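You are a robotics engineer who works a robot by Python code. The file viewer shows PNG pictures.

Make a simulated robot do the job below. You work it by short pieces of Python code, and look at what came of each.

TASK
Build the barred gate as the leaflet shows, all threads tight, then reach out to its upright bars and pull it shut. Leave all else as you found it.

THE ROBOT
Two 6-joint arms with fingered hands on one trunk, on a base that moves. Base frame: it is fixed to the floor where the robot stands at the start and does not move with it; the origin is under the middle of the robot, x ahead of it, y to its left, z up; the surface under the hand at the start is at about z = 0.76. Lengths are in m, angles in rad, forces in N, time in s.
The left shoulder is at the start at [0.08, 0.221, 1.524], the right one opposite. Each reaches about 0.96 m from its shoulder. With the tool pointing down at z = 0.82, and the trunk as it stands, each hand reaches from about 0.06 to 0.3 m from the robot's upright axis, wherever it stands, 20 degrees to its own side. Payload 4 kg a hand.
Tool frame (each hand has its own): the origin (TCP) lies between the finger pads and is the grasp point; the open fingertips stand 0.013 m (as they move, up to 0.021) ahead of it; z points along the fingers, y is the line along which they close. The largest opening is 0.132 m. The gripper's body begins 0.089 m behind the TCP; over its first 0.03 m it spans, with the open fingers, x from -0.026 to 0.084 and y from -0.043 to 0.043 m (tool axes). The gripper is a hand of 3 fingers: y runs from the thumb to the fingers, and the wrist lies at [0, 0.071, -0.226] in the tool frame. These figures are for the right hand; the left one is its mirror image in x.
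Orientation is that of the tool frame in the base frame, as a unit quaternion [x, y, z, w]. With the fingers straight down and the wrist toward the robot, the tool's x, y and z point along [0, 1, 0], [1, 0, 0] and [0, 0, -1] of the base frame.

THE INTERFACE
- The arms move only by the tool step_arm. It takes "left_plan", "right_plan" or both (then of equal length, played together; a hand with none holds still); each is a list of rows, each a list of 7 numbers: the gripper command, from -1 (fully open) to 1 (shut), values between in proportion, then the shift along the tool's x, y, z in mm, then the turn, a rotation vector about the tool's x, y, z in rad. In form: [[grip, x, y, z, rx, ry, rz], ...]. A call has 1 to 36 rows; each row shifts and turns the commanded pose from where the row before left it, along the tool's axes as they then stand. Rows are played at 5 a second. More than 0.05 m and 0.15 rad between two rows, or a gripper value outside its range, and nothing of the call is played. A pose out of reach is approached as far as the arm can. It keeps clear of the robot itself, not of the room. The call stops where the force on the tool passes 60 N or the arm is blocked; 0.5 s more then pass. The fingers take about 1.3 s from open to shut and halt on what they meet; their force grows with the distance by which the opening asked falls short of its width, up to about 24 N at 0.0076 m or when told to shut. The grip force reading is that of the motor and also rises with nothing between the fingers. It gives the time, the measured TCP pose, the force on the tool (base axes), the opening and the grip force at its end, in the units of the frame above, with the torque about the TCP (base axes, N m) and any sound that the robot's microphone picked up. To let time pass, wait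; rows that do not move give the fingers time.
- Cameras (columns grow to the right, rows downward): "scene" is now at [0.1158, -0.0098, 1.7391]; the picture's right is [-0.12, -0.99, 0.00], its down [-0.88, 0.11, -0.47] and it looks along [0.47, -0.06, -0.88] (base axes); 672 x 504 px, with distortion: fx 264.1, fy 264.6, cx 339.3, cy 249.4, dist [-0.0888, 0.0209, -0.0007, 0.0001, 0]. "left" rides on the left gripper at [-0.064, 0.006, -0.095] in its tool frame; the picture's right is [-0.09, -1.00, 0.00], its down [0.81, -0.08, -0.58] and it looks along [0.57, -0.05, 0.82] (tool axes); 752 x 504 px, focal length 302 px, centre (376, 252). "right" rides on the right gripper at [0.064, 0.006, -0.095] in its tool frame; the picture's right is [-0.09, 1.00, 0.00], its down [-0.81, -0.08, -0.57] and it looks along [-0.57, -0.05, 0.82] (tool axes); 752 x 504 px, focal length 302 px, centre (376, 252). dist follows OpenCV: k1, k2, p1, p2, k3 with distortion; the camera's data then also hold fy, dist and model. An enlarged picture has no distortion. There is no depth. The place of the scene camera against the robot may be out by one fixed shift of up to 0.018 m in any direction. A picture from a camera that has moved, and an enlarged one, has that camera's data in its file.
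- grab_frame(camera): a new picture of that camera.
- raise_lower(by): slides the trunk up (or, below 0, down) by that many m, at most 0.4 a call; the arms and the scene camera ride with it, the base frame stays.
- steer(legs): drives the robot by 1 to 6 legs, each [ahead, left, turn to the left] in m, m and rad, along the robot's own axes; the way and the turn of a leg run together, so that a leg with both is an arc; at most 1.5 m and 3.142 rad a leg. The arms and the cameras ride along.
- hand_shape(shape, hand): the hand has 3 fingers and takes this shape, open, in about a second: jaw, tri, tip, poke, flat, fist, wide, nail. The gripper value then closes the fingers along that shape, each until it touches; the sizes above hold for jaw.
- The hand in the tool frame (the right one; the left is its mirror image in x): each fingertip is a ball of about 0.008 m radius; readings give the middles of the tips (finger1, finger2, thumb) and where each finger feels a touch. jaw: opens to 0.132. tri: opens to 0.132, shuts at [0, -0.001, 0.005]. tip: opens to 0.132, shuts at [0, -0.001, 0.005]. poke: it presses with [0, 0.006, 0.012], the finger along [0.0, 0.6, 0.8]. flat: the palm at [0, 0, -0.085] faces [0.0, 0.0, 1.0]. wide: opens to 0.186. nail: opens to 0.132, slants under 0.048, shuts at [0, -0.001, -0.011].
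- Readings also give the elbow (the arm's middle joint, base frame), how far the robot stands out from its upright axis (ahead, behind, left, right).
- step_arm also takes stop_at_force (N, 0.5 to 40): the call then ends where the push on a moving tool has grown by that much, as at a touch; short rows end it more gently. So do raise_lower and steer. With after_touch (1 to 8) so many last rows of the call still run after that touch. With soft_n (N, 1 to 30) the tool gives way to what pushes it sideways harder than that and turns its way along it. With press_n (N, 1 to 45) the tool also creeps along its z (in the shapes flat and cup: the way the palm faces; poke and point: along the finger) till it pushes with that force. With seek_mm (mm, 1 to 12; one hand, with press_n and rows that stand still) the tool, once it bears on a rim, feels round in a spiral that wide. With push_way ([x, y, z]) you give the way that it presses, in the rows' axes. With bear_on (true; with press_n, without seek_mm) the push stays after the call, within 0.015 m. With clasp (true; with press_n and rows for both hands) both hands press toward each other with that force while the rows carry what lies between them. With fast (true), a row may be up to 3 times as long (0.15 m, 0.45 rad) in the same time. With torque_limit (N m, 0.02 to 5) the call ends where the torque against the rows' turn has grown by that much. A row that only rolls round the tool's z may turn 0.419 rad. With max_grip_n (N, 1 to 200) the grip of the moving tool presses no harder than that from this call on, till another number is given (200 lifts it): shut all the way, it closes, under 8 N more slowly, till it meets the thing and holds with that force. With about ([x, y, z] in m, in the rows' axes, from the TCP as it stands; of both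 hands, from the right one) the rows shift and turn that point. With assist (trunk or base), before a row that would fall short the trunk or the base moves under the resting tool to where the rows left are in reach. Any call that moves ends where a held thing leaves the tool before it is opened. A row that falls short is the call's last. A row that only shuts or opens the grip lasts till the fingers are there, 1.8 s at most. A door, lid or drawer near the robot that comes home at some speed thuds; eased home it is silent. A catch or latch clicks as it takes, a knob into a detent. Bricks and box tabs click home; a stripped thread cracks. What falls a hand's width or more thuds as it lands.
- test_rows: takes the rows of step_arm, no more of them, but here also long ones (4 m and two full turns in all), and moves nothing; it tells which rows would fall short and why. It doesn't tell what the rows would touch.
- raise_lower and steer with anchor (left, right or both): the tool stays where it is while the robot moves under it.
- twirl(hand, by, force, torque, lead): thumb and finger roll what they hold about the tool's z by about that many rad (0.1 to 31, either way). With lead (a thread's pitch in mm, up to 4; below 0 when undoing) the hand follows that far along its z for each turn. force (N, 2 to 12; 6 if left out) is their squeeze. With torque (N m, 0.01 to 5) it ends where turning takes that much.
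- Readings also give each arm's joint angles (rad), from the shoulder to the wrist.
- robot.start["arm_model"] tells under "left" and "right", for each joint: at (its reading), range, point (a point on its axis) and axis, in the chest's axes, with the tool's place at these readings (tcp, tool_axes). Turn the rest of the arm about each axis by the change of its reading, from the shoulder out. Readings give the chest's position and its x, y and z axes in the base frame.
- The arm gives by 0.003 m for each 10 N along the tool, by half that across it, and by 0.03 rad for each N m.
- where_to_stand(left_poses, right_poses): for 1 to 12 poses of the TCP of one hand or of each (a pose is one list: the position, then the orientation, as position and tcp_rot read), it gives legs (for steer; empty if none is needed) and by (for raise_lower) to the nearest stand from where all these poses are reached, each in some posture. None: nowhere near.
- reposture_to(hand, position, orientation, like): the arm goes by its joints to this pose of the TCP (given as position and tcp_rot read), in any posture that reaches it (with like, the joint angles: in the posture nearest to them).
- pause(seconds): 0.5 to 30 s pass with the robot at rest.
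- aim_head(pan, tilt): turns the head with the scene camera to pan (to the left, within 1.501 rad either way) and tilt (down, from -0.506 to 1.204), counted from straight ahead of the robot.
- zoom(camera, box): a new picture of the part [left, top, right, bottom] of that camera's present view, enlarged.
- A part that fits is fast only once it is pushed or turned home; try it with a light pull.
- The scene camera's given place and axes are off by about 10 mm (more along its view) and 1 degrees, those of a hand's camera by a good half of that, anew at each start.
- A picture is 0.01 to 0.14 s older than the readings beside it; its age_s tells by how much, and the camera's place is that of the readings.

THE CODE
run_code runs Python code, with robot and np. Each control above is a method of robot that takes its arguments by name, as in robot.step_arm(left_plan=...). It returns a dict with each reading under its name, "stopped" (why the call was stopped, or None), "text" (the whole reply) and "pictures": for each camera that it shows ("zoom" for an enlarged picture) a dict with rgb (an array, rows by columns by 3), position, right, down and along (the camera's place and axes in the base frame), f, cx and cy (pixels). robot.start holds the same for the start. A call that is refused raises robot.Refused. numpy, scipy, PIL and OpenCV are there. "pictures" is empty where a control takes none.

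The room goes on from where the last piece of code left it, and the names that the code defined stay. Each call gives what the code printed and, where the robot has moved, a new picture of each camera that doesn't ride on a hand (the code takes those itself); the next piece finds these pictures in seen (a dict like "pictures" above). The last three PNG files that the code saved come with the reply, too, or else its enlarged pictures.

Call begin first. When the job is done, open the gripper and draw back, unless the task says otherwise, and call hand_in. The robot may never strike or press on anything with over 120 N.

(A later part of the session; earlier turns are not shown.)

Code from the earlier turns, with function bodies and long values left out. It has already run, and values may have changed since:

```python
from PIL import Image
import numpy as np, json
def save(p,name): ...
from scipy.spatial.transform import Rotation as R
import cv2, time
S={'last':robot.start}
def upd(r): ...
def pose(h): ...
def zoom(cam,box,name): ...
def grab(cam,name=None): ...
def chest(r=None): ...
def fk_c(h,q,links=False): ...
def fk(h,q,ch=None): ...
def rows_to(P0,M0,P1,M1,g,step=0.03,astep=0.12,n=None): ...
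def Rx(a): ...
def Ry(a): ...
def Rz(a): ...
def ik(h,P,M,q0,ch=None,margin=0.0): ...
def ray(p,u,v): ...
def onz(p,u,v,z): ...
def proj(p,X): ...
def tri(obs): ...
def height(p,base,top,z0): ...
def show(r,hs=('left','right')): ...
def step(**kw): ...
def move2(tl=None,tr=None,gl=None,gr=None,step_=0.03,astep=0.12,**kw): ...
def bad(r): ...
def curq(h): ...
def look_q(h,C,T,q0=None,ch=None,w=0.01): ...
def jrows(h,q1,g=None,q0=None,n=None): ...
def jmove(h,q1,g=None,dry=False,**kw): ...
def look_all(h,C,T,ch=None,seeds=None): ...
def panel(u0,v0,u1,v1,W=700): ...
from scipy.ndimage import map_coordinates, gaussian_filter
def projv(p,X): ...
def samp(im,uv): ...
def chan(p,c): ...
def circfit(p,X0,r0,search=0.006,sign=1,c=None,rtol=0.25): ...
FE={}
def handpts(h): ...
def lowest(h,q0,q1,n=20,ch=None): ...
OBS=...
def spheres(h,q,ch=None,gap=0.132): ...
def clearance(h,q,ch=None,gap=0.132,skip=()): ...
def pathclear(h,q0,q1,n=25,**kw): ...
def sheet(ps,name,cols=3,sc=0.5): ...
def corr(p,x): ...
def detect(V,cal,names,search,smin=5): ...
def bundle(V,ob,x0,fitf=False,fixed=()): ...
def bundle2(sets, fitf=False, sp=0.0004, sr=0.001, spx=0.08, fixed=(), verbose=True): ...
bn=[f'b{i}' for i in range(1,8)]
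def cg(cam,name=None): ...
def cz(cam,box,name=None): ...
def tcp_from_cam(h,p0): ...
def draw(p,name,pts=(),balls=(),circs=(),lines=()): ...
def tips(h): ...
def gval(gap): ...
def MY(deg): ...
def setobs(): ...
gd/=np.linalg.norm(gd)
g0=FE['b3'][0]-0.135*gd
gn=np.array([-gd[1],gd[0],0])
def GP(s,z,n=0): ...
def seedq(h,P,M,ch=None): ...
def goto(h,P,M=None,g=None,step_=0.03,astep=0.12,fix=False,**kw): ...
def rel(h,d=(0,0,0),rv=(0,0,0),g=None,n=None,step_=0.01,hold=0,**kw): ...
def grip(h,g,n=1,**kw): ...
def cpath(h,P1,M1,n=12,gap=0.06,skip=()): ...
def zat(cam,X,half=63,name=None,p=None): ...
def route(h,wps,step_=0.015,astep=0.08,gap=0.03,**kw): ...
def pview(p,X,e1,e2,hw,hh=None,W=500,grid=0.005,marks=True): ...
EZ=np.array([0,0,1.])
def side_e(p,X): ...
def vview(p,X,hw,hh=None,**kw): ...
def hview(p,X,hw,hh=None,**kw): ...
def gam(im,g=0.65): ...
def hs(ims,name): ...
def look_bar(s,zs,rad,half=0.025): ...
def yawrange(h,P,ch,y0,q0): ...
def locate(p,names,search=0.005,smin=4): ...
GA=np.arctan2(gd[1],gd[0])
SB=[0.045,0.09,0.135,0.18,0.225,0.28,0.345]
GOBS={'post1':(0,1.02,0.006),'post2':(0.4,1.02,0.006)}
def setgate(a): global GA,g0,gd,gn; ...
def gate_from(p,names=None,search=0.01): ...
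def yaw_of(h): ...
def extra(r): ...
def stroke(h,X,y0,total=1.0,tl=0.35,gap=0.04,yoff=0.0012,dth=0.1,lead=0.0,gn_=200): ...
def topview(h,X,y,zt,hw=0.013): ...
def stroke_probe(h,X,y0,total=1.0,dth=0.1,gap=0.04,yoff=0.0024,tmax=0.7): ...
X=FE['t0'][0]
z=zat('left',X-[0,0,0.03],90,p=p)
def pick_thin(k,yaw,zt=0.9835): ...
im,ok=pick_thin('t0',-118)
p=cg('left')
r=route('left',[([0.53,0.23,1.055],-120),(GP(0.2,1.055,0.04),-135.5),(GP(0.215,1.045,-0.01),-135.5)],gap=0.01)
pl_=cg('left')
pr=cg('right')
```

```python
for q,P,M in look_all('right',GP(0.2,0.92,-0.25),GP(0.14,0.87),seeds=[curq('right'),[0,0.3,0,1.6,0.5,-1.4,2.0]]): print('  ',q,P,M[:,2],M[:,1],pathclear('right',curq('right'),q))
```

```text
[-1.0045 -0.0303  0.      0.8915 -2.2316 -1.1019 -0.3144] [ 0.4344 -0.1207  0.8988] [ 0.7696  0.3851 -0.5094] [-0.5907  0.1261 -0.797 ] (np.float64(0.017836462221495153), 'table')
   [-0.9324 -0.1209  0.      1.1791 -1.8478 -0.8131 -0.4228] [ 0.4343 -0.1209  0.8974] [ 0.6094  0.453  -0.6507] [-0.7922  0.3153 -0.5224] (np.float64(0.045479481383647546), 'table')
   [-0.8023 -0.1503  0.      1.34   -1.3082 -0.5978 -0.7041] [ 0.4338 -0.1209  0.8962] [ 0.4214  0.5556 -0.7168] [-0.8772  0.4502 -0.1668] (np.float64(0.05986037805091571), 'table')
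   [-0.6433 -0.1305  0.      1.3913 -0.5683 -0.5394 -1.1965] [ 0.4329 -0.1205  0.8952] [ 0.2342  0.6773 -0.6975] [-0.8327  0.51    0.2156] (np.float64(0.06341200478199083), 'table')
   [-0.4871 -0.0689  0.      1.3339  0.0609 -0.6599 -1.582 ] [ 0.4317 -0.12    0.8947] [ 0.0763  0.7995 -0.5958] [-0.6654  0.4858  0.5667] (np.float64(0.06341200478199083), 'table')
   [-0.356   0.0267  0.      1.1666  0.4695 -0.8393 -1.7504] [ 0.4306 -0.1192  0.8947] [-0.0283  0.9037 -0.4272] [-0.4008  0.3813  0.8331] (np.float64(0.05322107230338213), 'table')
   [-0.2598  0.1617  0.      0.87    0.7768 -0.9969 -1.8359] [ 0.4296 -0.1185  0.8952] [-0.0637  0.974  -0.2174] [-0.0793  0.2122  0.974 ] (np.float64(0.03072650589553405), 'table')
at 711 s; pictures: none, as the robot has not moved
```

```python
QOBS3=np.array([-0.6433,-0.1305,0,1.3913,-0.5683,-0.5394,-1.1965])
r=jmove('right',QOBS3); show(r,['right'])
pr=cg('right'); pl_=cg('left')
locate(pr,bn)
i1=gam(vview(pr,GP(0.215,0.92),0.06,0.13,W=240,grid=0.01))
zr=zat('right',GP(0.22,0.83),63,p=pr); zl=zat('left',GP(0.20,0.82),63,p=pl_)
hs([pr['rgb'],i1,gam(vview(zr,GP(0.22,0.83),0.025)),],'a.png'); save(zl,'b.png')
```

```text
path n 5 min [ 0.4328 -0.1962  0.8774] max [ 0.554  -0.1206  0.8952]
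t 712.3 stopped None
  right [ 0.4358 -0.1206  0.8932] F [0.0, 0.9, 0.2] M [-0.02, 0.0, 0.0] gap 0.1315 gf 0.0 q [-0.64 -0.13  0.    1.4  -0.56 -0.55 -1.2 ]
  >> right joints allow a turn about the tool's z of: [5.411, -0.524]
   b1 off mm [0.1 1.3] dia 14.7 5.5 0.11
   b2 off mm [0.1 1.4] dia 14.9 5.7 0.09
   b3 off mm [0.3 1.5] dia 14.8 5.8 0.07
   b4 off mm [0.6 1.4] dia 15.0 5.8 0.12
   b5 off mm [0.8 1.3] dia 15.1 5.4 0.13
at 712 s; pictures: scene, a.png, b.png
```

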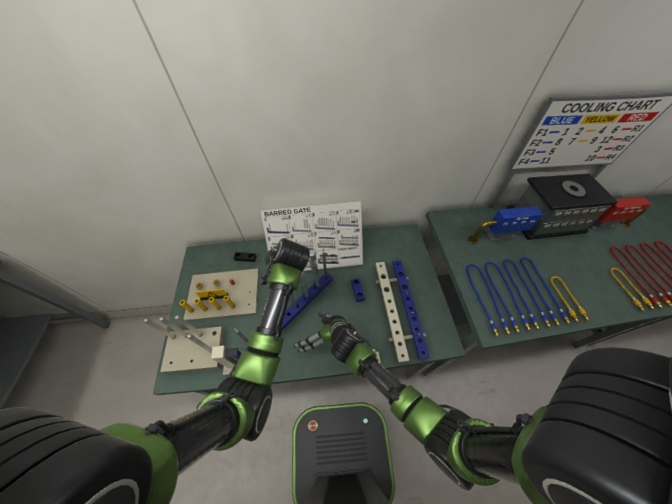

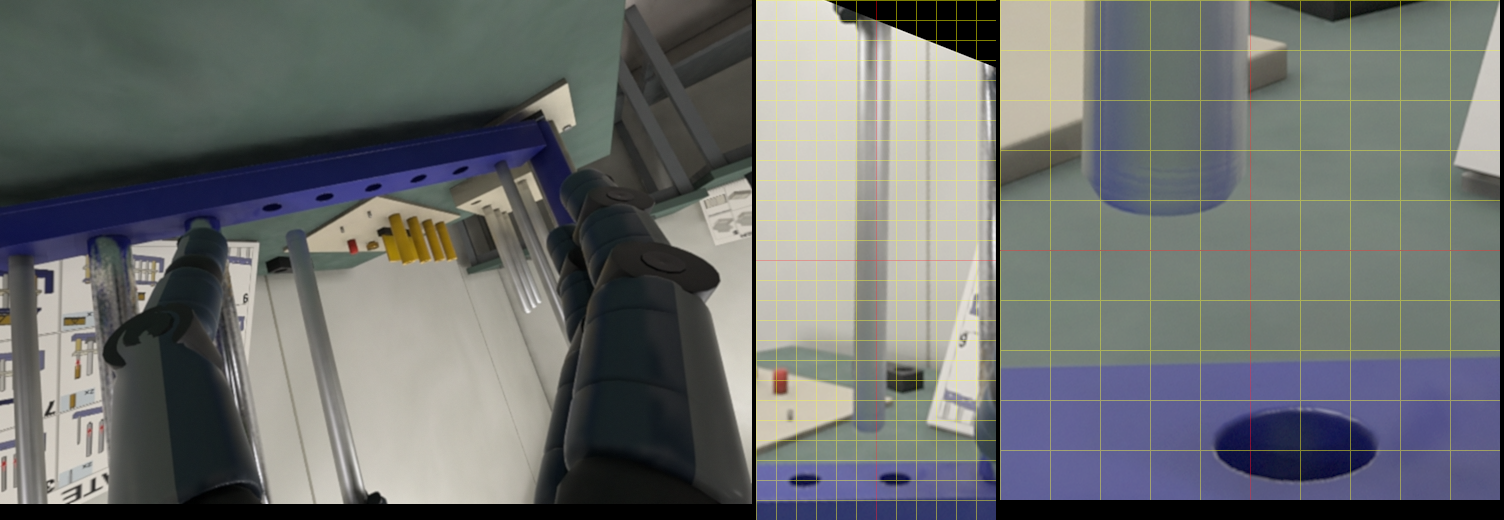

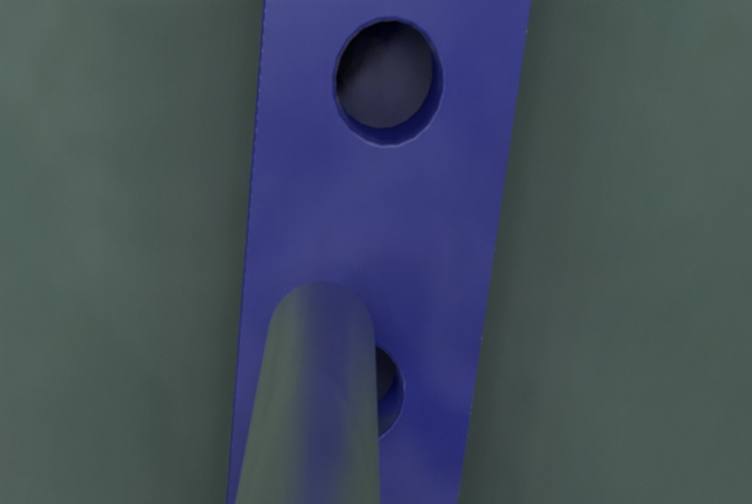

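```python
def edge_plane(p,A,B,r,trange,sb=0.012,st=0.006,n=40):
    A=np.array(A,float);B=np.array(B,float); ax=(B-A)/np.linalg.norm(B-A); o=p['position']
    v=(A-o)-((A-o)@ax)*ax; dist=np.linalg.norm(v); v/=dist; e=np.cross(v,ax); ra=r/np.sqrt(1-(r/dist)**2)
    ts=np.linspace(*trange,n); du=0.0001; W=max(sb,st)+ra+0.002; us=np.arange(-W,W,du)
    uv=projv(p,A+(B-A)*ts[:,None,None]+us[None,:,None]*e); im=np.asarray(p['rgb'],float)
    ok=((uv[...,0]>1)&(uv[...,0]<im.shape[1]-1)&(uv[...,1]>1)&(uv[...,1]<im.shape[0]-1))
    pr=np.stack([samp(gaussian_filter(im[...,c],0.7),uv) for c in range(3)],-1)
    g=np.sqrt(np.linalg.norm(np.gradient(gaussian_filter(pr,(0,1.5,0)),axis=1),axis=2))*ok
    ub=np.arange(-sb,sb,0.0001); ut=np.arange(-st,st,0.0001); best=(-1,)
    cen=ub[:,None,None]*(1-ts)+ut[None,:,None]*ts; I=np.arange(n)
    for rr in ra*np.array([0.97,0.985,1,1.015,1.03]):
        a=g[I,np.clip(np.round((cen-rr+W)/du).astype(int),0,len(us)-1)].mean(-1); b=g[I,np.clip(np.round((cen+rr+W)/du).astype(int),0,len(us)-1)].mean(-1)
        s=np.sqrt(a*b); i=np.unravel_index(s.argmax(),s.shape)
        if s[i]>best[0]: best=(s[i],ub[i[0]],ut[i[1]],rr/ra)
    a=A+best[1]*e; b=B+best[2]*e; nrm=np.cross(a-o,b-o); nrm/=np.linalg.norm(nrm)
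    return nrm,nrm@o,best
def cylfit(views,A,B,r,sb=0.012,st=0.006,verbose=True):
    A=np.array(A,float);B=np.array(B,float)
    for it in range(2):
        pl=[edge_plane(p,A,B,r,tr,sb if it==0 else 0.002,st if it==0 else 0.002) for p,tr in views]
        N=np.array([x[0] for x in pl]); d=np.array([x[1] for x in pl])
        for X in (A,B): X[:2]=np.linalg.lstsq(N[:,:2],d-N[:,2]*X[2],rcond=None)[0]
    if verbose: print('fit',[np.round(x[2],4) for x in pl])
    return A,B
def sn(X): return np.array([(np.array(X)-g0)@gd,(np.array(X)-g0)@gn])
def cyl_lines(p,A,B,r):
    ax=(B-A)/np.linalg.norm(B-A); v=(A-p['position']); v=v-(v@ax)*ax; dist=np.linalg.norm(v); e=np.cross(v/dist,ax)*r/np.sqrt(1-(r/dist)**2)
    return [(A+e,B+e),(A-e,B-e)]
def zbox(cam,Xs,p,m=12):
    uv=projv(p,np.array(Xs)); lo=uv.min(0)-m; hi=uv.max(0)+m; Hh,W=p['rgb'].shape[:2]
    lo=np.maximum(lo,0); hi=np.minimum(hi,[W,Hh]); return cz(cam,[lo[0],lo[1],hi[0],hi[1]])
HB={}
def meas_bar(h='left',o='right',r_=0.008,sb=0.012,st=0.005,name=None,tr1=(0.04,0.7),tr2=(0.04,0.8)):
    P,M=pose(h); A=P+M@HB['A']; B=P+M@HB['B']
    ph=cg(h); po=cg(o)
    zh=zbox(h,[A,A+(B-A)*0.8,A-0.05*gd-[0,0,0.02]],ph,22); zo=zbox(o,[A-[0,0,0.025],B],po,16)
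    A,B=cylfit([(zh,tr1),(zo,tr2)],A,B,r_,sb,st)
    HB['A']=M.T@(A-P); HB['B']=M.T@(B-P)
    print('bottom s,n',sn(A)*1000,'z',round(A[2],4),'top',sn(B)*1000,'tool',HB['A']*1000,HB['B']*1000)
    if name: hs([cv2.resize(draw(z,None,lines=cyl_lines(z,A,B,r_)),None,fx=0.7,fy=0.7,interpolation=cv2.INTER_AREA) for z in (zh,zo)],name)
    return A,B,ph,po
HB={'A':np.array([0,-0.008,0.2075]),'B':np.array([0,0.003,-0.014])}
A,B,ph,po=meas_bar(name='a.png')
```

```text
fit [array([2.0383, 0.0002, 0.    , 1.03  ]), array([2.4669, 0.    , 0.    , 0.985 ])]
bottom s,n [211.314   -7.5424] z 0.836 top [214.3983 -12.2259] tool [ -3.5277  -1.9224 207.4606] [  0.0292   1.6022 -13.9926]
at 712 s; pictures: a.png
```

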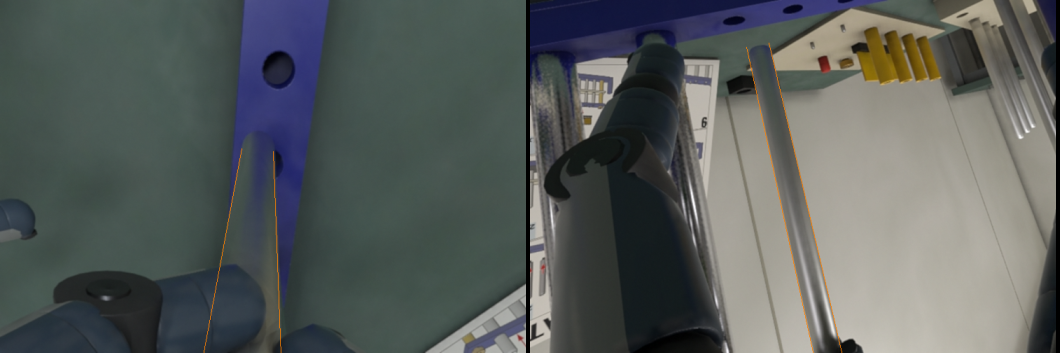

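```python
import io,contextlib
def quiet(f,*a,**k):
    with contextlib.redirect_stdout(io.StringIO()): return f(*a,**k)
def bias(ph,po,s,names=None):
    names=names or [k for k in bn[:5] if k not in FILLED]
    oh=quiet(locate,ph,[k for k in names if SB[int(k[1])-1]<s-0.02],0.004); oo=quiet(locate,po,names,0.005)
    N=[];d=[]
    for p,o in ((ph,oh),(po,oo)):
        e=side_e(p,GP(s,0.81))
        if o:
            k=min(o,key=lambda k:abs(SB[int(k[1])-1]-s)); d.append((o[k]-FE[k][0])@e)
        else: d.append(0)
        N.append(e[:2])
    b=np.r_[np.linalg.solve(np.array(N),np.array(d)),0]; print('bias',b*1000,list(oh),list(oo)); return b
FILLED=set()
def place_axis(h,A,B,T,hold=4,step_=0.004,tiltgain=1.0):
    P,M=pose(h); ax=(B-A)/np.linalg.norm(B-A); rv=np.cross(ax,EZ)*tiltgain; Rr=R.from_rotvec(rv).as_matrix()
    P2=np.array(T)-Rr@(A-P); n=max(2,int(np.ceil(np.linalg.norm(P2-P)/step_)))
    return rel(h,P2-P,rv,n=n,hold=hold)
s=0.225
r=place_axis('left',A,B,GP(s,0.815)+bias(ph,po,s))
A,B,ph,po=meas_bar(sb=0.004,st=0.003); b=bias(ph,po,s)
def check_ins(s,zs,rad):
    zr=zat('right',GP(s,0.82),63); zl=zat('left',GP(s-0.02,0.81),63)
    a=gam(vview(zr,GP(s,0.8097),0.018,W=360)); b=gam(hview(zl,GP(s,zs),0.018,W=360)); cv2.circle(b,(180,180),int(round(rad/0.018*180)),(0,255,0),1)
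    hs([a,b],'a.png')
check_ins(s,A[2]+0.003,0.008)
```

```text
bias [-0.3083  0.265   0.    ] ['b3', 'b4'] ['b1', 'b2', 'b3', 'b4', 'b5']
fit [array([1.9956, 0.    , 0.    , 1.    ]), array([ 2.1636,  0.    , -0.0001,  0.985 ])]
bottom s,n [224.2473  -2.5268] z 0.8161 top [224.4936  -2.0721] tool [ -3.7853  -1.1167 207.4715] [ -0.4291   2.4124 -13.9845]
bias [-1.4986 -0.7535  0.    ] ['b4'] ['b1', 'b2', 'b3', 'b4', 'b5']
at 715 s; pictures: scene, a.png
```

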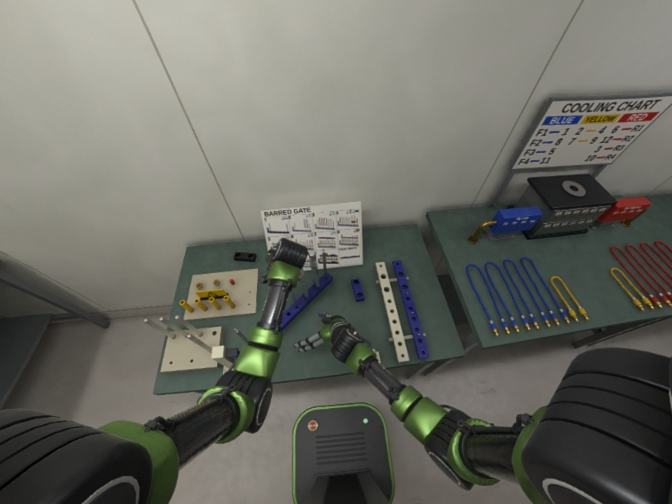

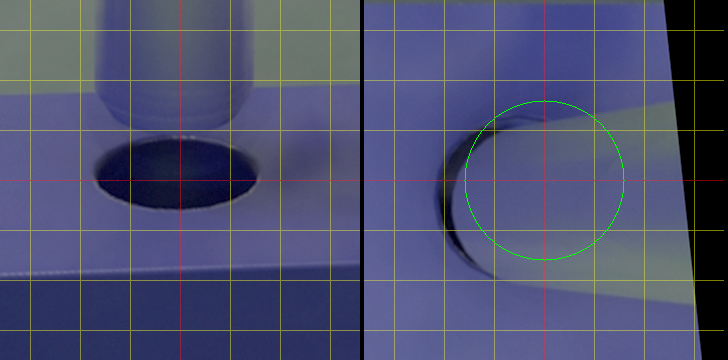

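```python
d=GP(s,0.815)+b-A; d[2]=0; print(d*1000)
r=rel('left',d,n=1,hold=2)
r=rel('left',[0,0,-0.04],step_=0.0015,stop_at_force=4); show(r,['left'])
r=upd(robot.pause(seconds=0.6)); show(r,['left'])
P,M=pose('left'); print('bottom z',(P+M@HB['A'])[2])
check_ins(s,0.8097,0.008)
```

```text
[0.8324 0.4784 0.    ]
t 717.5 stopped stopped in row 8 (left hand): the force on the tool changed by as much as was asked; the commanded pose now lies on the row's line, as far along as the tool got
  left [ 0.5697 -0.0564  1.0155] F [-0.9, -0.3, 0.8] M [-0.01, 0.05, -0.03] gap 0.0047 gf 22.1 q [-0.28  0.2   0.    1.54 -0.58 -1.38 -2.08]
  >> left joints allow a turn about the tool's z of: [0.698, -1.047] | stopped in row 8 (left hand): the force on the tool changed by as much as was asked; the commanded pose now lies on the row's line, as far along as the tool got
t 718.1 stopped None
  left [ 0.5695 -0.0564  1.0155] F [-0.3, -0.2, 0.5] M [0.0, 0.02, -0.01] gap 0.0048 gf 16.8 q [-0.28  0.2   0.    1.54 -0.58 -1.38 -2.08]
bottom z 0.808009278018088
at 718 s; pictures: scene, a.png
```

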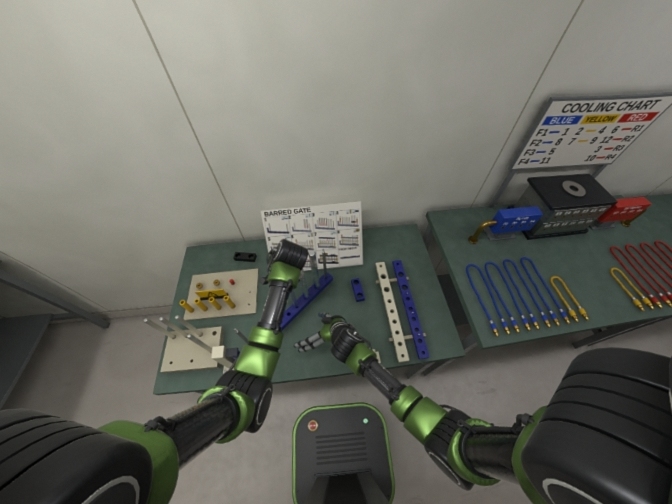

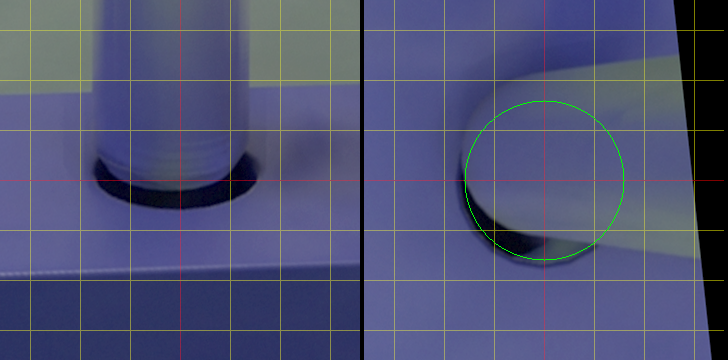

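```python
r=rel('left',[0,0,0.006],step_=0.002,hold=5,max_grip_n=10); show(r,['left'])
for i in range(2):
    A,B,ph,po=meas_bar(sb=0.008,st=0.003); b=bias(ph,po,s)
    r=place_axis('left',A,B,GP(s,0.8135)+b); print(r['left_grasp_force'],r['left_finger_gap'])
A,B,ph,po=meas_bar(sb=0.004,st=0.003); b=bias(ph,po,s); print((GP(s,A[2])+b-A)*1000)
check_ins(s,A[2]+0.003,0.008)
```

```text
t 719.7 stopped None
  left [ 0.5687 -0.0565  1.0223] F [-0.7, 0.0, -0.6] M [0.0, -0.02, 0.01] gap 0.004 gf 7.0 q [-0.28  0.2   0.    1.56 -0.58 -1.4  -2.09]
  >> left joints allow a turn about the tool's z of: [0.698, -1.047]
fit [array([1.9085, 0.    , 0.0002, 1.    ]), array([2.1219, 0.    , 0.    , 1.    ])]
bottom s,n [226.4048  -4.3559] z 0.8148 top [224.3306   1.431 ] tool [ -1.6217   2.1304 207.5603] [ -0.5738   0.3234 -14.0241]
bias [0.6584 1.4962 0.    ] ['b4'] ['b1', 'b2', 'b3', 'b4']
7.2 0.0034
fit [array([ 1.9463, -0.0001, -0.0001,  1.    ]), array([2.2026, 0.    , 0.    , 0.985 ])]
bottom s,n [222.9798   2.0499] z 0.8128 top [224.2575   1.123 ] tool [ -3.5785   2.9455 207.5434] [ -1.181    1.9606 -14.0413]
bias [0.3633 0.9553 0.    ] ['b4'] ['b1', 'b2', 'b3', 'b4', 'b5']
7.0 0.0034
fit [array([2.0029, 0.    , 0.    , 1.015 ]), array([2.1197, 0.    , 0.    , 0.985 ])]
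bottom s,n [224.7306   0.0657] z 0.8139 top [225.0477   1.0668] tool [ -2.8303   2.2995 207.554 ] [  0.114    0.6808 -14.0224]
bias [0.531  1.0202 0.    ] ['b4'] ['b1', 'b2', 'b3', 'b4', 'b5']
[0.6727 0.7819 0.    ]
at 722 s; pictures: scene, a.png
```

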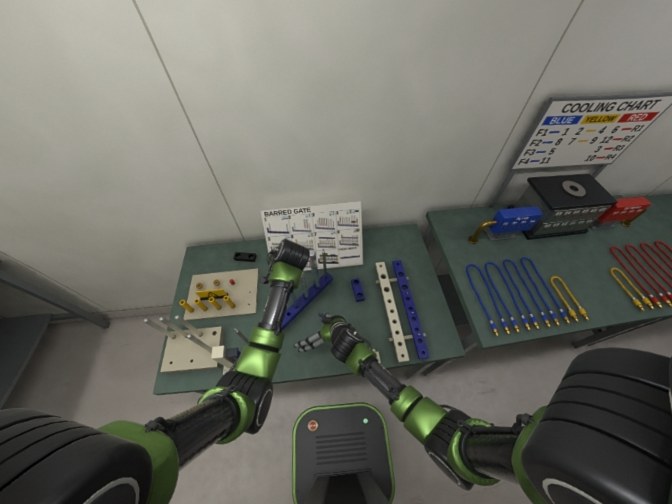

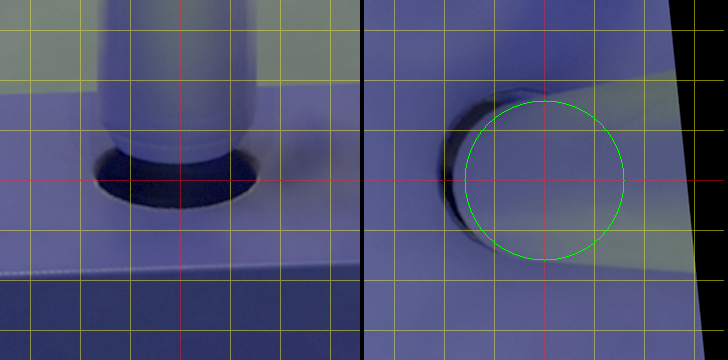

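```python
r=rel('left',0.0004*gn,n=1,hold=1)
r=rel('left',[0,0,-0.04],step_=0.0015,stop_at_force=3.5); show(r,['left'])
P,M=pose('left'); print('bottom z',(P+M@HB['A'])[2])
check_ins(s,0.8097,0.008)
```

```text
t 724.6 stopped stopped in row 6 (left hand): the force on the tool changed by as much as was asked; the commanded pose now lies on the row's line, as far along as the tool got
  left [ 0.5699 -0.0554  1.0174] F [-0.1, -0.2, -0.6] M [-0.03, 0.0, 0.0] gap 0.0045 gf 9.1 q [-0.28  0.2   0.    1.54 -0.61 -1.38 -2.07]
  >> left joints allow a turn about the tool's z of: [0.698, -1.047] | stopped in row 6 (left hand): the force on the tool changed by as much as was asked; the commanded pose now lies on the row's line, as far along as the tool got
bottom z 0.8098214074203007
at 725 s; pictures: scene, a.png
```

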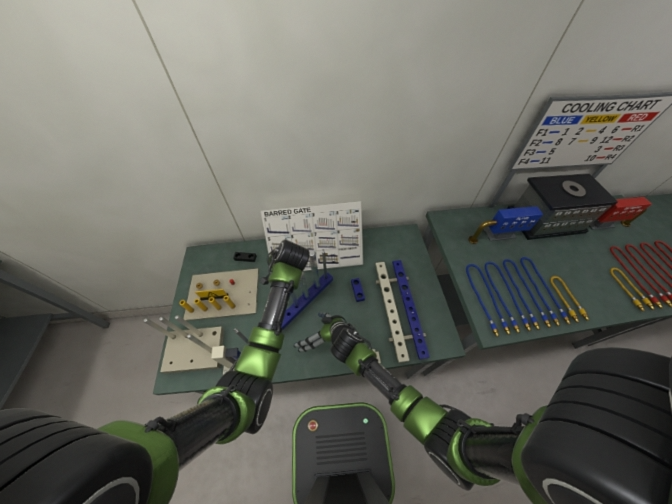

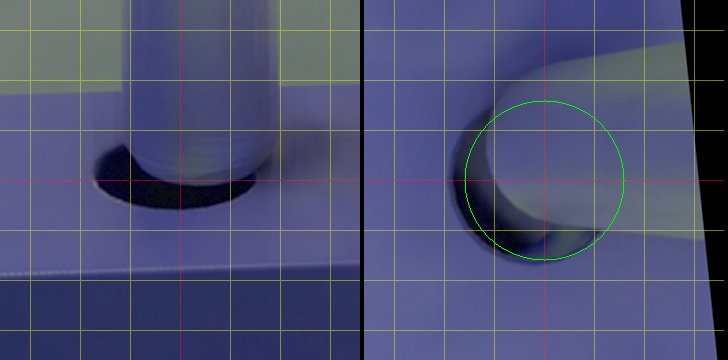

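```python
P,M=pose('left'); print('predicted from rigid grip',sn(P+M@HB['A'])*1000)
A,B,ph,po=meas_bar(sb=0.008,st=0.003)
r=rel('left',[0,0,0.005],step_=0.002,hold=2)
for i in range(4):
    print(r['t'],r['left_grasp_force'],r['left_finger_gap'],r['left_fingertips'])
    A,B,ph,po=meas_bar(sb=0.008,st=0.003,verbose=False) if False else meas_bar(sb=0.008,st=0.003)
    r=upd(robot.pause(seconds=0.7))
```

```text
predicted from rigid grip [224.7883   1.4098]
fit [array([ 1.9104, -0.0001,  0.0001,  1.015 ]), array([2.0787, 0.    , 0.0001, 0.985 ])]
bottom s,n [227.4627   3.6823] z 0.8098 top [224.8646   0.5058] tool [ -0.1514   0.0328 207.5921] [ -0.1308   2.5853 -14.0306]
725.6 7.2 0.0041 [[-0.012, 0.0092, 0.0051], [0.0119, 0.0116, 0.0062], [0.0008, -0.0107, 0.0043]]
fit [array([1.9684, 0.    , 0.0001, 1.03  ]), array([2.2027, 0.    , 0.    , 0.985 ])]
bottom s,n [225.8369   4.539 ] z 0.8136 top [224.5447   1.4023] tool [ -1.4925  -0.8296 207.5786] [ -0.1659   1.686  -14.0285]
726.3 6.7 0.0041 [[-0.012, 0.0092, 0.0051], [0.0119, 0.0116, 0.0062], [0.0008, -0.0107, 0.0043]]
fit [array([ 1.9456,  0.0001, -0.0001,  1.03  ]), array([2.1047, 0.    , 0.    , 0.985 ])]
bottom s,n [225.9069   4.6104] z 0.8136 top [224.6218   1.5739] tool [ -1.4925  -0.8295 207.5786] [ -0.1586   1.5858 -14.0281]
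727.0 7.1 0.0041 [[-0.012, 0.0092, 0.0051], [0.0119, 0.0116, 0.0062], [0.0008, -0.0107, 0.0043]]
fit [array([ 1.9212, -0.0001,  0.    ,  1.03  ]), array([2.1456, 0.    , 0.    , 0.985 ])]
bottom s,n [225.914    4.7106] z 0.8135 top [224.6148   1.4737] tool [ -1.4852  -0.9298 207.579 ] [ -0.1659   1.686  -14.0285]
727.7 6.9 0.0041 [[-0.012, 0.0092, 0.0051], [0.0119, 0.0116, 0.0062], [0.0008, -0.0107, 0.0043]]
fit [array([1.9255, 0.    , 0.0001, 1.03  ]), array([2.175, 0.   , 0.   , 0.985])]
bottom s,n [225.9069   4.6104] z 0.8135 top [224.6148   1.4737] tool [ -1.4925  -0.8295 207.5786] [ -0.1659   1.686  -14.0285]
at 728 s; pictures: scene, 557_zoom.png, 561_zoom.png, 562_zoom.png
```

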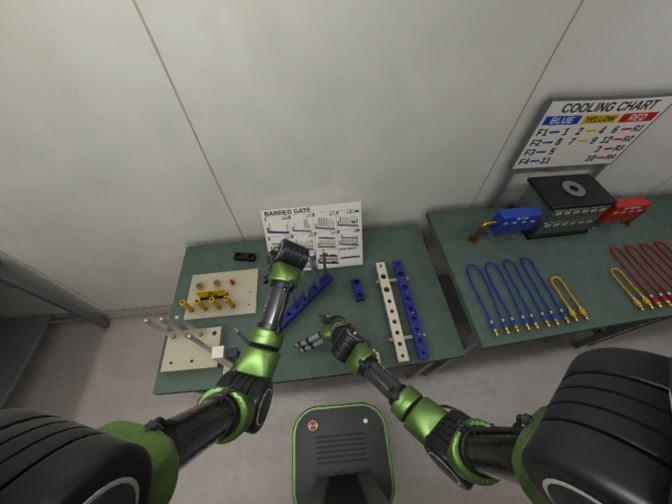

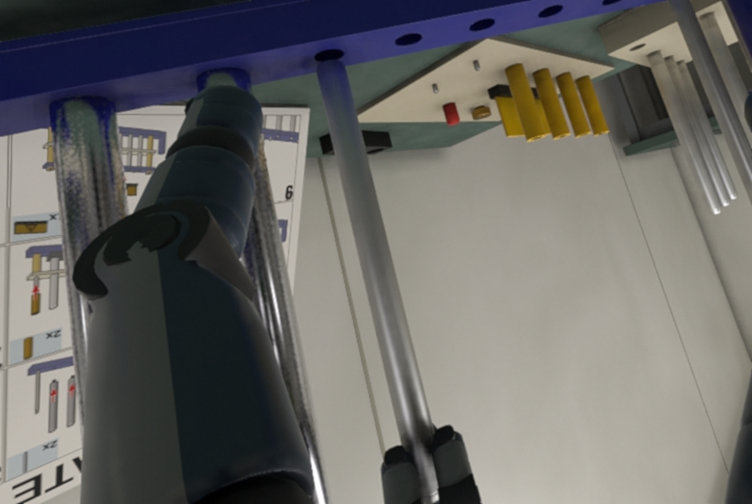

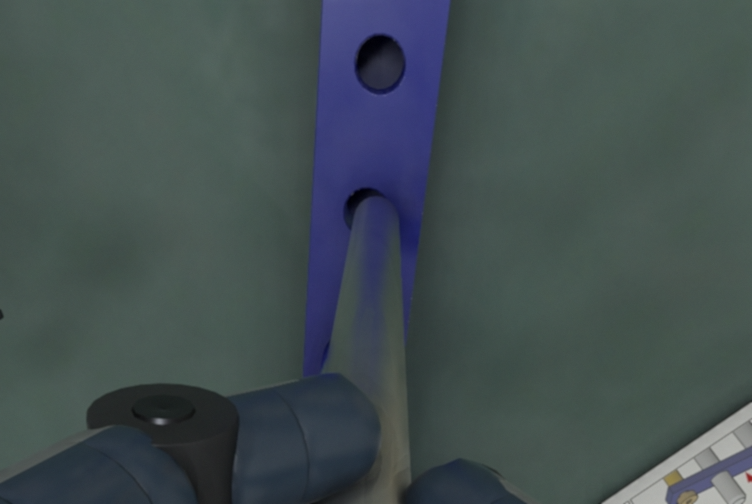

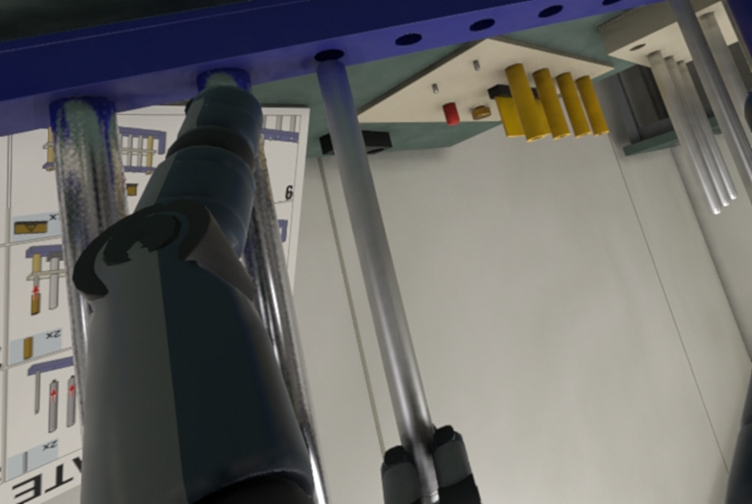

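```python
def qm():
    A,B,ph,po=quiet(meas_bar,sb=0.008,st=0.003); r=S['last']; print('   gf',r['left_grasp_force'],'gap',r['left_finger_gap'],'A',HB['A'][:2]*1000,'sn',sn(A)*1000)
r=rel('left',[0,0,0.012],step_=0.003); qm()
r=rel('left',[0,0,-0.006],step_=0.0015,stop_at_force=3.5); qm()
r=rel('left',[0,0,0.006],step_=0.0015); qm()
r=grip('left',gval(0.004),n=5); qm()
r=rel('left',[0,0,-0.006],step_=0.0015,stop_at_force=3.5); qm()
r=rel('left',[0,0,0.006],step_=0.0015); qm()
r=rel('left',[0,0,-0.006],step_=0.0015,stop_at_force=3.5); qm()
Image.new('RGB',(8,8)).save('a.png')
```

```text
gf 6.7 gap 0.0041 A [-2.4345 -0.3009] sn [226.0245   4.0179]
   gf 6.5 gap 0.0041 A [-2.4561 -0.0003] sn [225.5174   3.0775]
   gf 7.4 gap 0.0041 A [-2.0769 -2.4082] sn [226.0355   4.7793]
   gf 0.1 gap 0.0053 A [-3.592   0.5697] sn [224.5309   1.7994]
   gf 0.0 gap 0.0036 A [-4.137 -1.712] sn [223.48     4.7115]
   gf 0.1 gap 0.0057 A [-1.0745  0.1992] sn [226.8886   4.0122]
   gf 0.1 gap 0.0037 A [-6.8821  0.1456] sn [221.863   3.566]
at 738 s; pictures: scene, a.png
```

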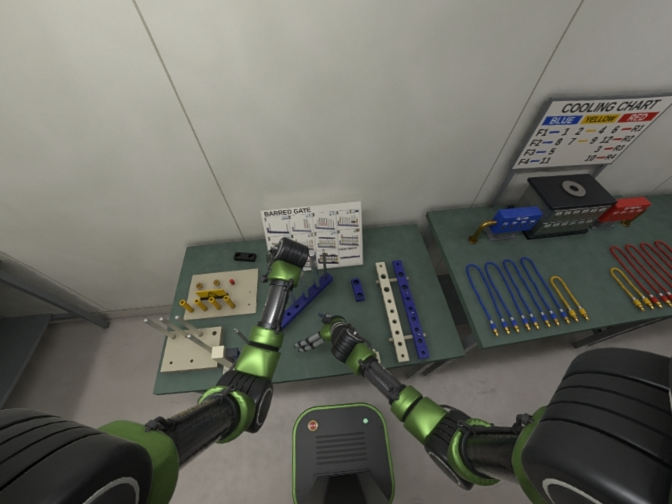

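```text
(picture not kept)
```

```python
r=grip('left',1,n=4,max_grip_n=12); show(r,['left'])
def bottom_z():
    P,M=pose('left'); return (P+M@HB['A'])[2]
def insert_bar(s,tries=6):
    for t in range(tries):
        for it in range(4):
            A,B,ph,po=quiet(meas_bar,sb=0.008,st=0.003); b=quiet(bias,ph,po,s); T=GP(s,0.8122)+b; d=T-A
            tilt=np.linalg.norm((B-A)[:2])
            print('  try',t,'err',np.round(d*1000,1),'lean',round(tilt*1000,1),'gf',S['last']['left_grasp_force'])
            if np.linalg.norm(d[:2])<0.0009 and abs(d[2])<0.0015: break
            if tilt>0.004: place_axis('left',A,B,T,hold=2)
            else: rel('left',d,step_=0.003,hold=2)
        r=rel('left',[0,0,-0.009],step_=0.0015,stop_at_force=3)
        print('  bottom',round(bottom_z(),4),r['left_force'],r['stopped'] is not None)
        if bottom_z()<0.8055: return True
        rel('left',[0,0,0.8125-bottom_z()],step_=0.002,hold=1)
    return False
A,B,ph,po=meas_bar(sb=0.008,st=0.003)
zr=zat('right',GP(s,0.82),63); hs([gam(vview(zr,A,0.018,W=360))],'a.png')
```

```text
t 739.2 stopped None
  left [ 0.5706 -0.0562  1.0268] F [-0.8, 0.7, 0.4] M [-0.01, -0.01, 0.0] gap 0.0029 gf 8.6 q [-0.28  0.2   0.    1.57 -0.6  -1.4  -2.09]
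  >> left joints allow a turn about the tool's z of: [0.698, -1.047]
fit [array([ 1.8799,  0.    , -0.0001,  0.985 ]), array([ 2.2016, -0.0001,  0.    ,  0.985 ])]
bottom s,n [224.0319   8.3676] z 0.8192 top [225.7816   0.0499] tool [ -4.6332  -4.7225 207.5522] [ -0.2759   2.9804 -14.0334]
at 739 s; pictures: scene, a.png
```

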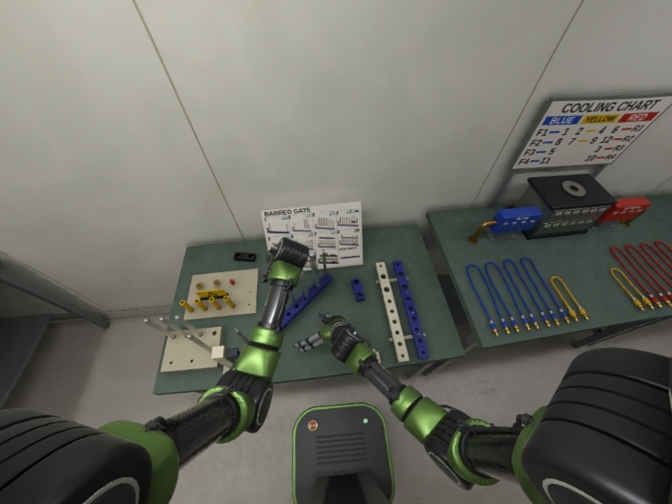

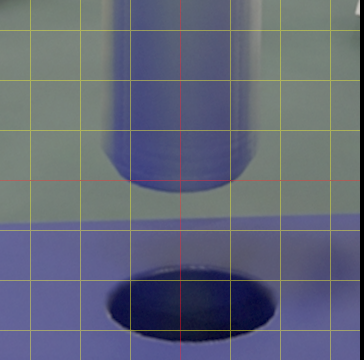

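```python
HB['A'][2]-=0.0007
ok=insert_bar(0.225); print(ok)
check_ins(0.225,0.8097,0.008)
```

```text
try 0 err [-5.9 -6.5 -7.7] lean 8.5 gf 8.6
  try 0 err [-1.1 -1.2 -0.3] lean 2.7 gf 11.5
  try 0 err [-1.2 -1.7 -1. ] lean 4.2 gf 11.9
  try 0 err [ 1.5 -0.3  0.9] lean 1.1 gf 11.7
  bottom 0.8034 [0.1, -0.5, -0.8] False
True
at 744 s; pictures: scene, a.png
```

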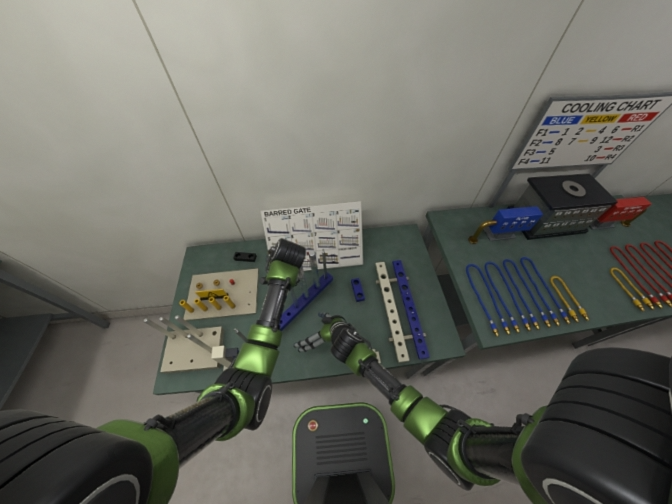

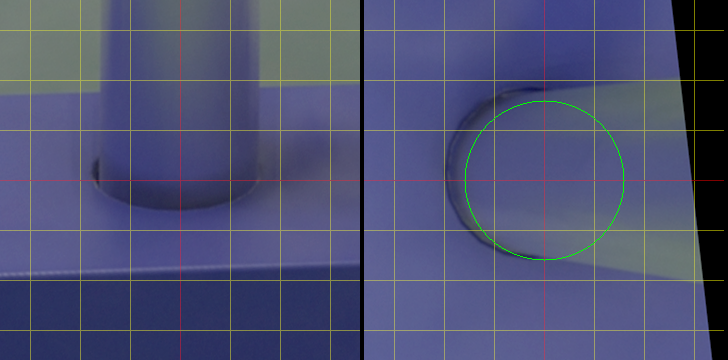

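```python
def seat_bar(s):
    P,M=pose('left'); B=P+M@HB['B']; d=GP(s,B[2])-B; print('top off',d*1000)
    r=rel('left',d+[0,0,-0.002],n=2)
    r=rel('left',[0,0,-0.03],step_=0.002,stop_at_force=4); print('seated at',bottom_z(),r['left_force'],r['stopped'] is not None,extra(r)[1:])
    return r
r=seat_bar(0.225)
check_ins(0.225,0.8097,0.008)
```

```text
top off [-1.1686  0.4043  0.    ]
seated at 0.7859241070556486 [-1.2, 1.1, 1.2] True ["stopped in row 11 (left hand): the force on the tool changed by as much as was asked; the commanded pose now lies on the row's line, as far along as the tool got"]
at 748 s; pictures: scene, a.png
```

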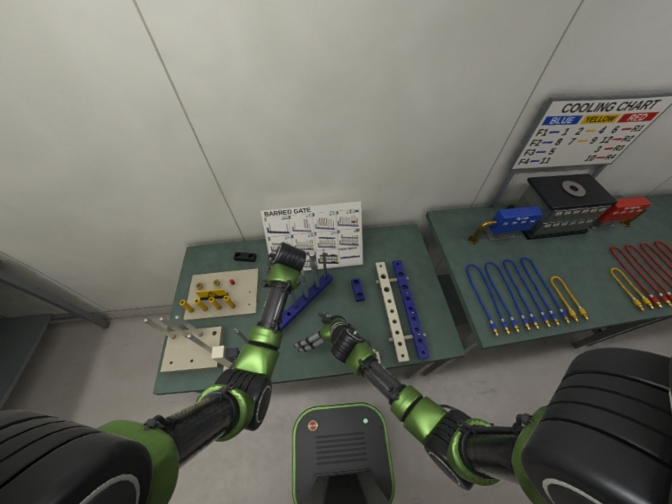

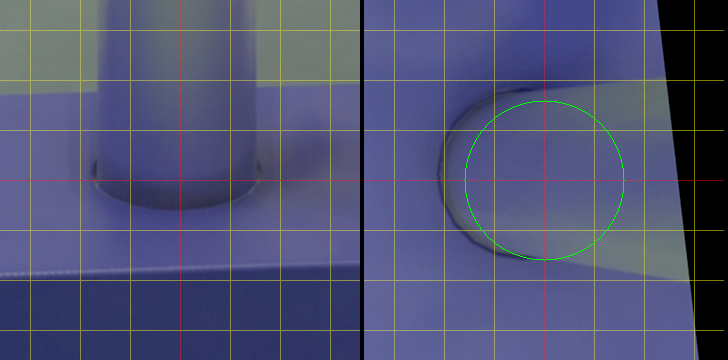

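```python
def release_bar(i):
    r=grip('left',1,n=5,press_n=4); print('pressed',round(bottom_z(),4),r['left_force'])
    r=grip('left',gval(0.034)); r=rel('left',[0,0,0.055],step_=0.012)
    FILLED.add(f'b{i}'); GOBS[f'B{i}']=(SB[i-1],1.007,0.008); setgate(GA)
release_bar(5)
def pick_thin(k,yaw,zt=0.9835):
    X=FE[k][0].copy(); X[2]=zt; M=MY(yaw)
    r=route('left',[([X[0],X[1],1.04],M)],step_=0.03,astep=0.12,gap=0.034)
    if r is None: return False
    p=cg('left'); z=zat('left',X,63,p=p)
    C,r_,s,e=circfit(z,X,0.0048,0.005,sign=-1,rtol=0.15); print('top off',(C-X)*1000,round(r_*2000,1),round(s,1),round(e,2))
    if s<3 or abs(r_-0.005)>0.0008: draw(z,'a.png',circs=[(C,r_)]); return False
    tgt=C-0.002*M[:,1]; tgt[2]=zt-0.014
    r=goto('left',tgt,M,step_=0.01,stop_at_force=4)
    if bad(r): show(r,['left']); return False
    r=goto('left',tgt,M); r=grip('left',1,max_grip_n=12); r=grip('left',1,n=2); print('grip',r['left_finger_gap'],r['left_grasp_force'],r['left_force'])
    P,M=pose('left'); HB['B']=M.T@(C-P); HB['A']=HB['B']+[0,0,0.2208]
    r=rel('left',[0,0,0.035],step_=0.004,stop_at_force=6)
    if bad(r): show(r,['left']); return False
    r=rel('left',[0,0,0.05],step_=0.01); del OBS[k]
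    return True
def carry_bar(i,via):
    s=SB[i-1]
    r=route('left',via+[(GP(s-0.005,1.05,0.045),-135.5),(GP(s-0.003,1.04,0.0),-135.5)],gap=0.01)
    if r is None: return False
    gate_from(cg('left'),[k for k in bn[:i-1]] or None)
    HB['A'][:2]=[-0.002,-0.002]; HB['B'][:2]=[0,0.002]
    A,B,ph,po=meas_bar(sb=0.014,st=0.004,name='a.png'); return True
ok=pick_thin('t1',-112)
if ok: ok=carry_bar(4,[([0.535,0.32,1.055],-112),([0.535,0.2,1.055],-122)])
```

```text
pressed 0.7857 [-1.1, 1.6, 4.1]
top off [-0.1725  0.0218  0.    ] 10.1 6.9 1.26
grip 0.007 8.2 [-0.3, 0.5, 0.5]
   b3 off mm [-1.2  1.1] dia 16.2 7.1 0.05
gate angle -45.58416847720455
fit [array([ 2.1294, -0.0008,  0.001 ,  1.015 ]), array([ 2.3373,  0.    , -0.0001,  0.985 ])]
bottom s,n [170.3528  -3.3428] z 0.8328 top [175.6     -3.9694] tool [ -7.0929   1.8116 206.8141] [ -2.0767   2.988  -13.9965]
at 775 s; pictures: scene, a.png
```

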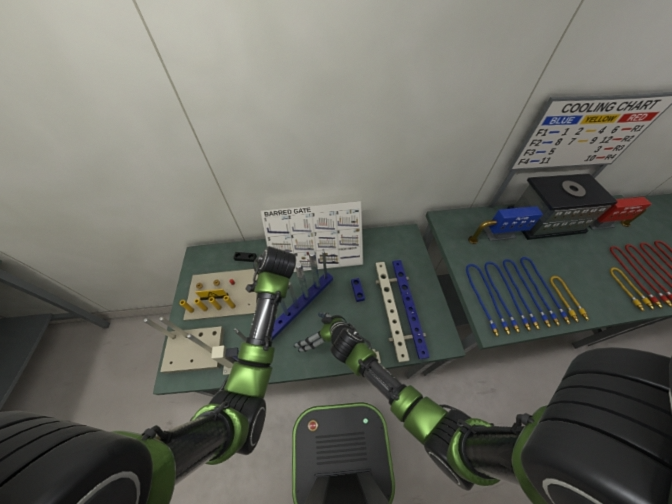

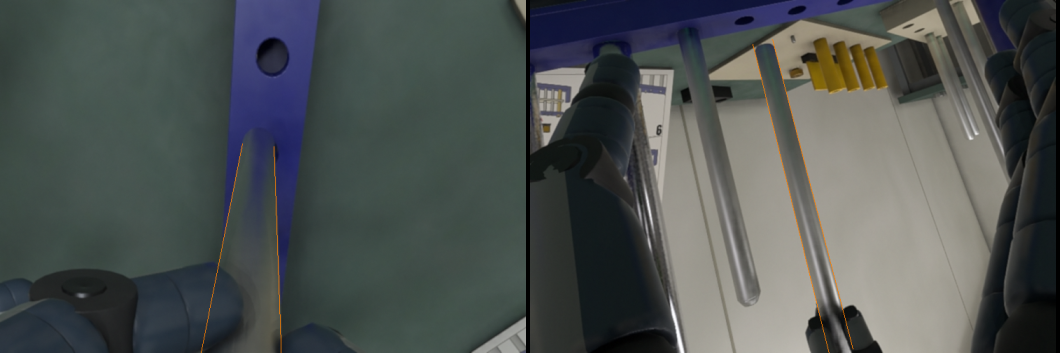

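```python
def finish_bar(i):
    s=SB[i-1]
    if not insert_bar(s): check_ins(s,0.8097,0.008); return False
    seat_bar(s)
    if bottom_z()>0.7885: check_ins(s,0.8097,0.008); return False
    release_bar(i); return True
ok=finish_bar(4)
if ok: ok=pick_thin('t2',-105)
if ok: ok=carry_bar(3,[([0.535,0.375,1.055],-105),([0.535,0.2,1.055],-122)])
print(ok)
```

```text
try 0 err [  8.9  -4.1 -20.6] lean 5.3 gf 11.9
  try 0 err [5.2 0.7 0.2] lean 5.4 gf 8.3
  try 0 err [-0.6 -0.4  0.2] lean 0.6 gf 9.1
  bottom 0.803 [0.2, 0.6, -0.8] False
top off [ 0.5998 -0.6098  0.    ]
seated at 0.783532065490156 [-1.2, 1.7, 0.9] True ["stopped in row 12 (left hand): the force on the tool changed by as much as was asked; the commanded pose now lies on the row's line, as far along as the tool got"]
pressed 0.7831 [-1.9, 0.2, 3.5]
top off [ 1.4554 -0.0981  0.    ] 10.1 6.5 1.22
grip 0.0077 8.1 [-1.1, -0.1, -0.2]
   b2 off mm [-0.   0.6] dia 16.3 7.4 0.04
gate angle -45.41223002215978
fit [array([2.1695, 0.    , 0.    , 1.    ]), array([2.1088, 0.    , 0.    , 0.985 ])]
bottom s,n [132.7498   4.5053] z 0.8344 top [132.0265  -2.078 ] tool [  1.614   -4.214  205.7811] [ -0.2388   1.9008 -15.0032]
True
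at 809 s; pictures: scene, a.png
```

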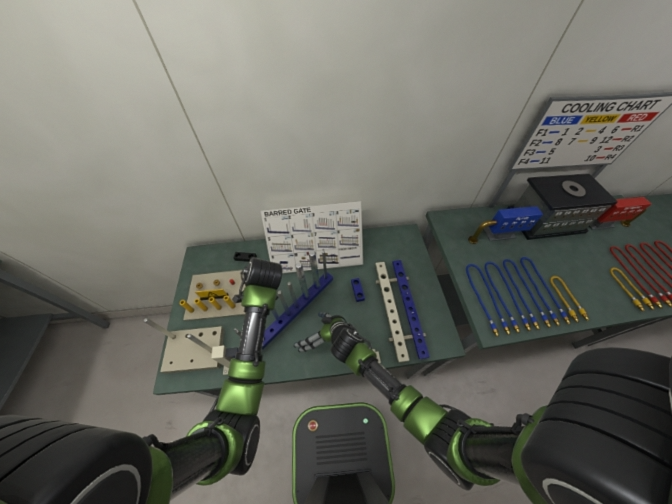

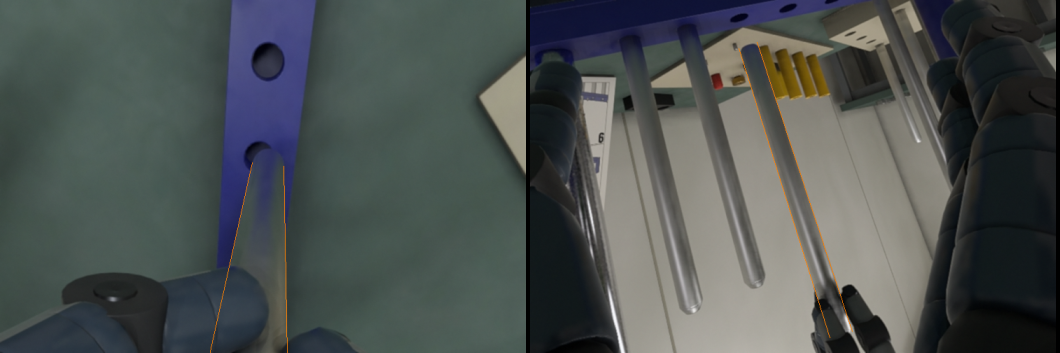

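```python
ok=finish_bar(3)
if ok: ok=pick_thin('t3',-100)
if ok: ok=carry_bar(2,[([0.535,0.425,1.055],-100),([0.535,0.2,1.055],-122)])
print(ok)
```

```text
try 0 err [ -2.   -4.4 -22.2] lean 6.6 gf 12.4
  try 0 err [-1.   3.7 -0.2] lean 4.3 gf 8.2
  try 0 err [0.4 3.9 0.5] lean 4.4 gf 8.7
  try 0 err [ 0.4  0.3 -0.6] lean 0.4 gf 8.7
  bottom 0.8088 [0.6, 1.1, 0.3] True
  try 1 err [-0.2  0.1 -0.4] lean 0.5 gf 8.3
  bottom 0.803 [0.7, 0.4, 0.2] False
top off [ 0.1359 -0.6809  0.    ]
seated at 0.7852688329868511 [-0.6, 2.8, 1.6] True ["stopped in row 11 (left hand): the force on the tool changed by as much as was asked; the commanded pose now lies on the row's line, as far along as the tool got"]
pressed 0.785 [-0.1, 2.5, 4.2]
top off [0.2811 0.1987 0.    ] 10.0 6.6 1.32
grip 0.0058 8.9 [0.4, 0.2, 0.1]
   b1 off mm [-2.5 -0.7] dia 16.4 6.6 0.05
gate angle -46.72933685172364
fit [array([2.1154, 0.    , 0.    , 1.03  ]), array([1.9127, 0.0001, 0.    , 0.985 ])]
bottom s,n [85.581   3.5936] z 0.8343 top [87.2134 -2.3784] tool [ -0.6738  -1.7962 206.8999] [  0.6633   3.8011 -13.9025]
True
at 848 s; pictures: scene, a.png
```

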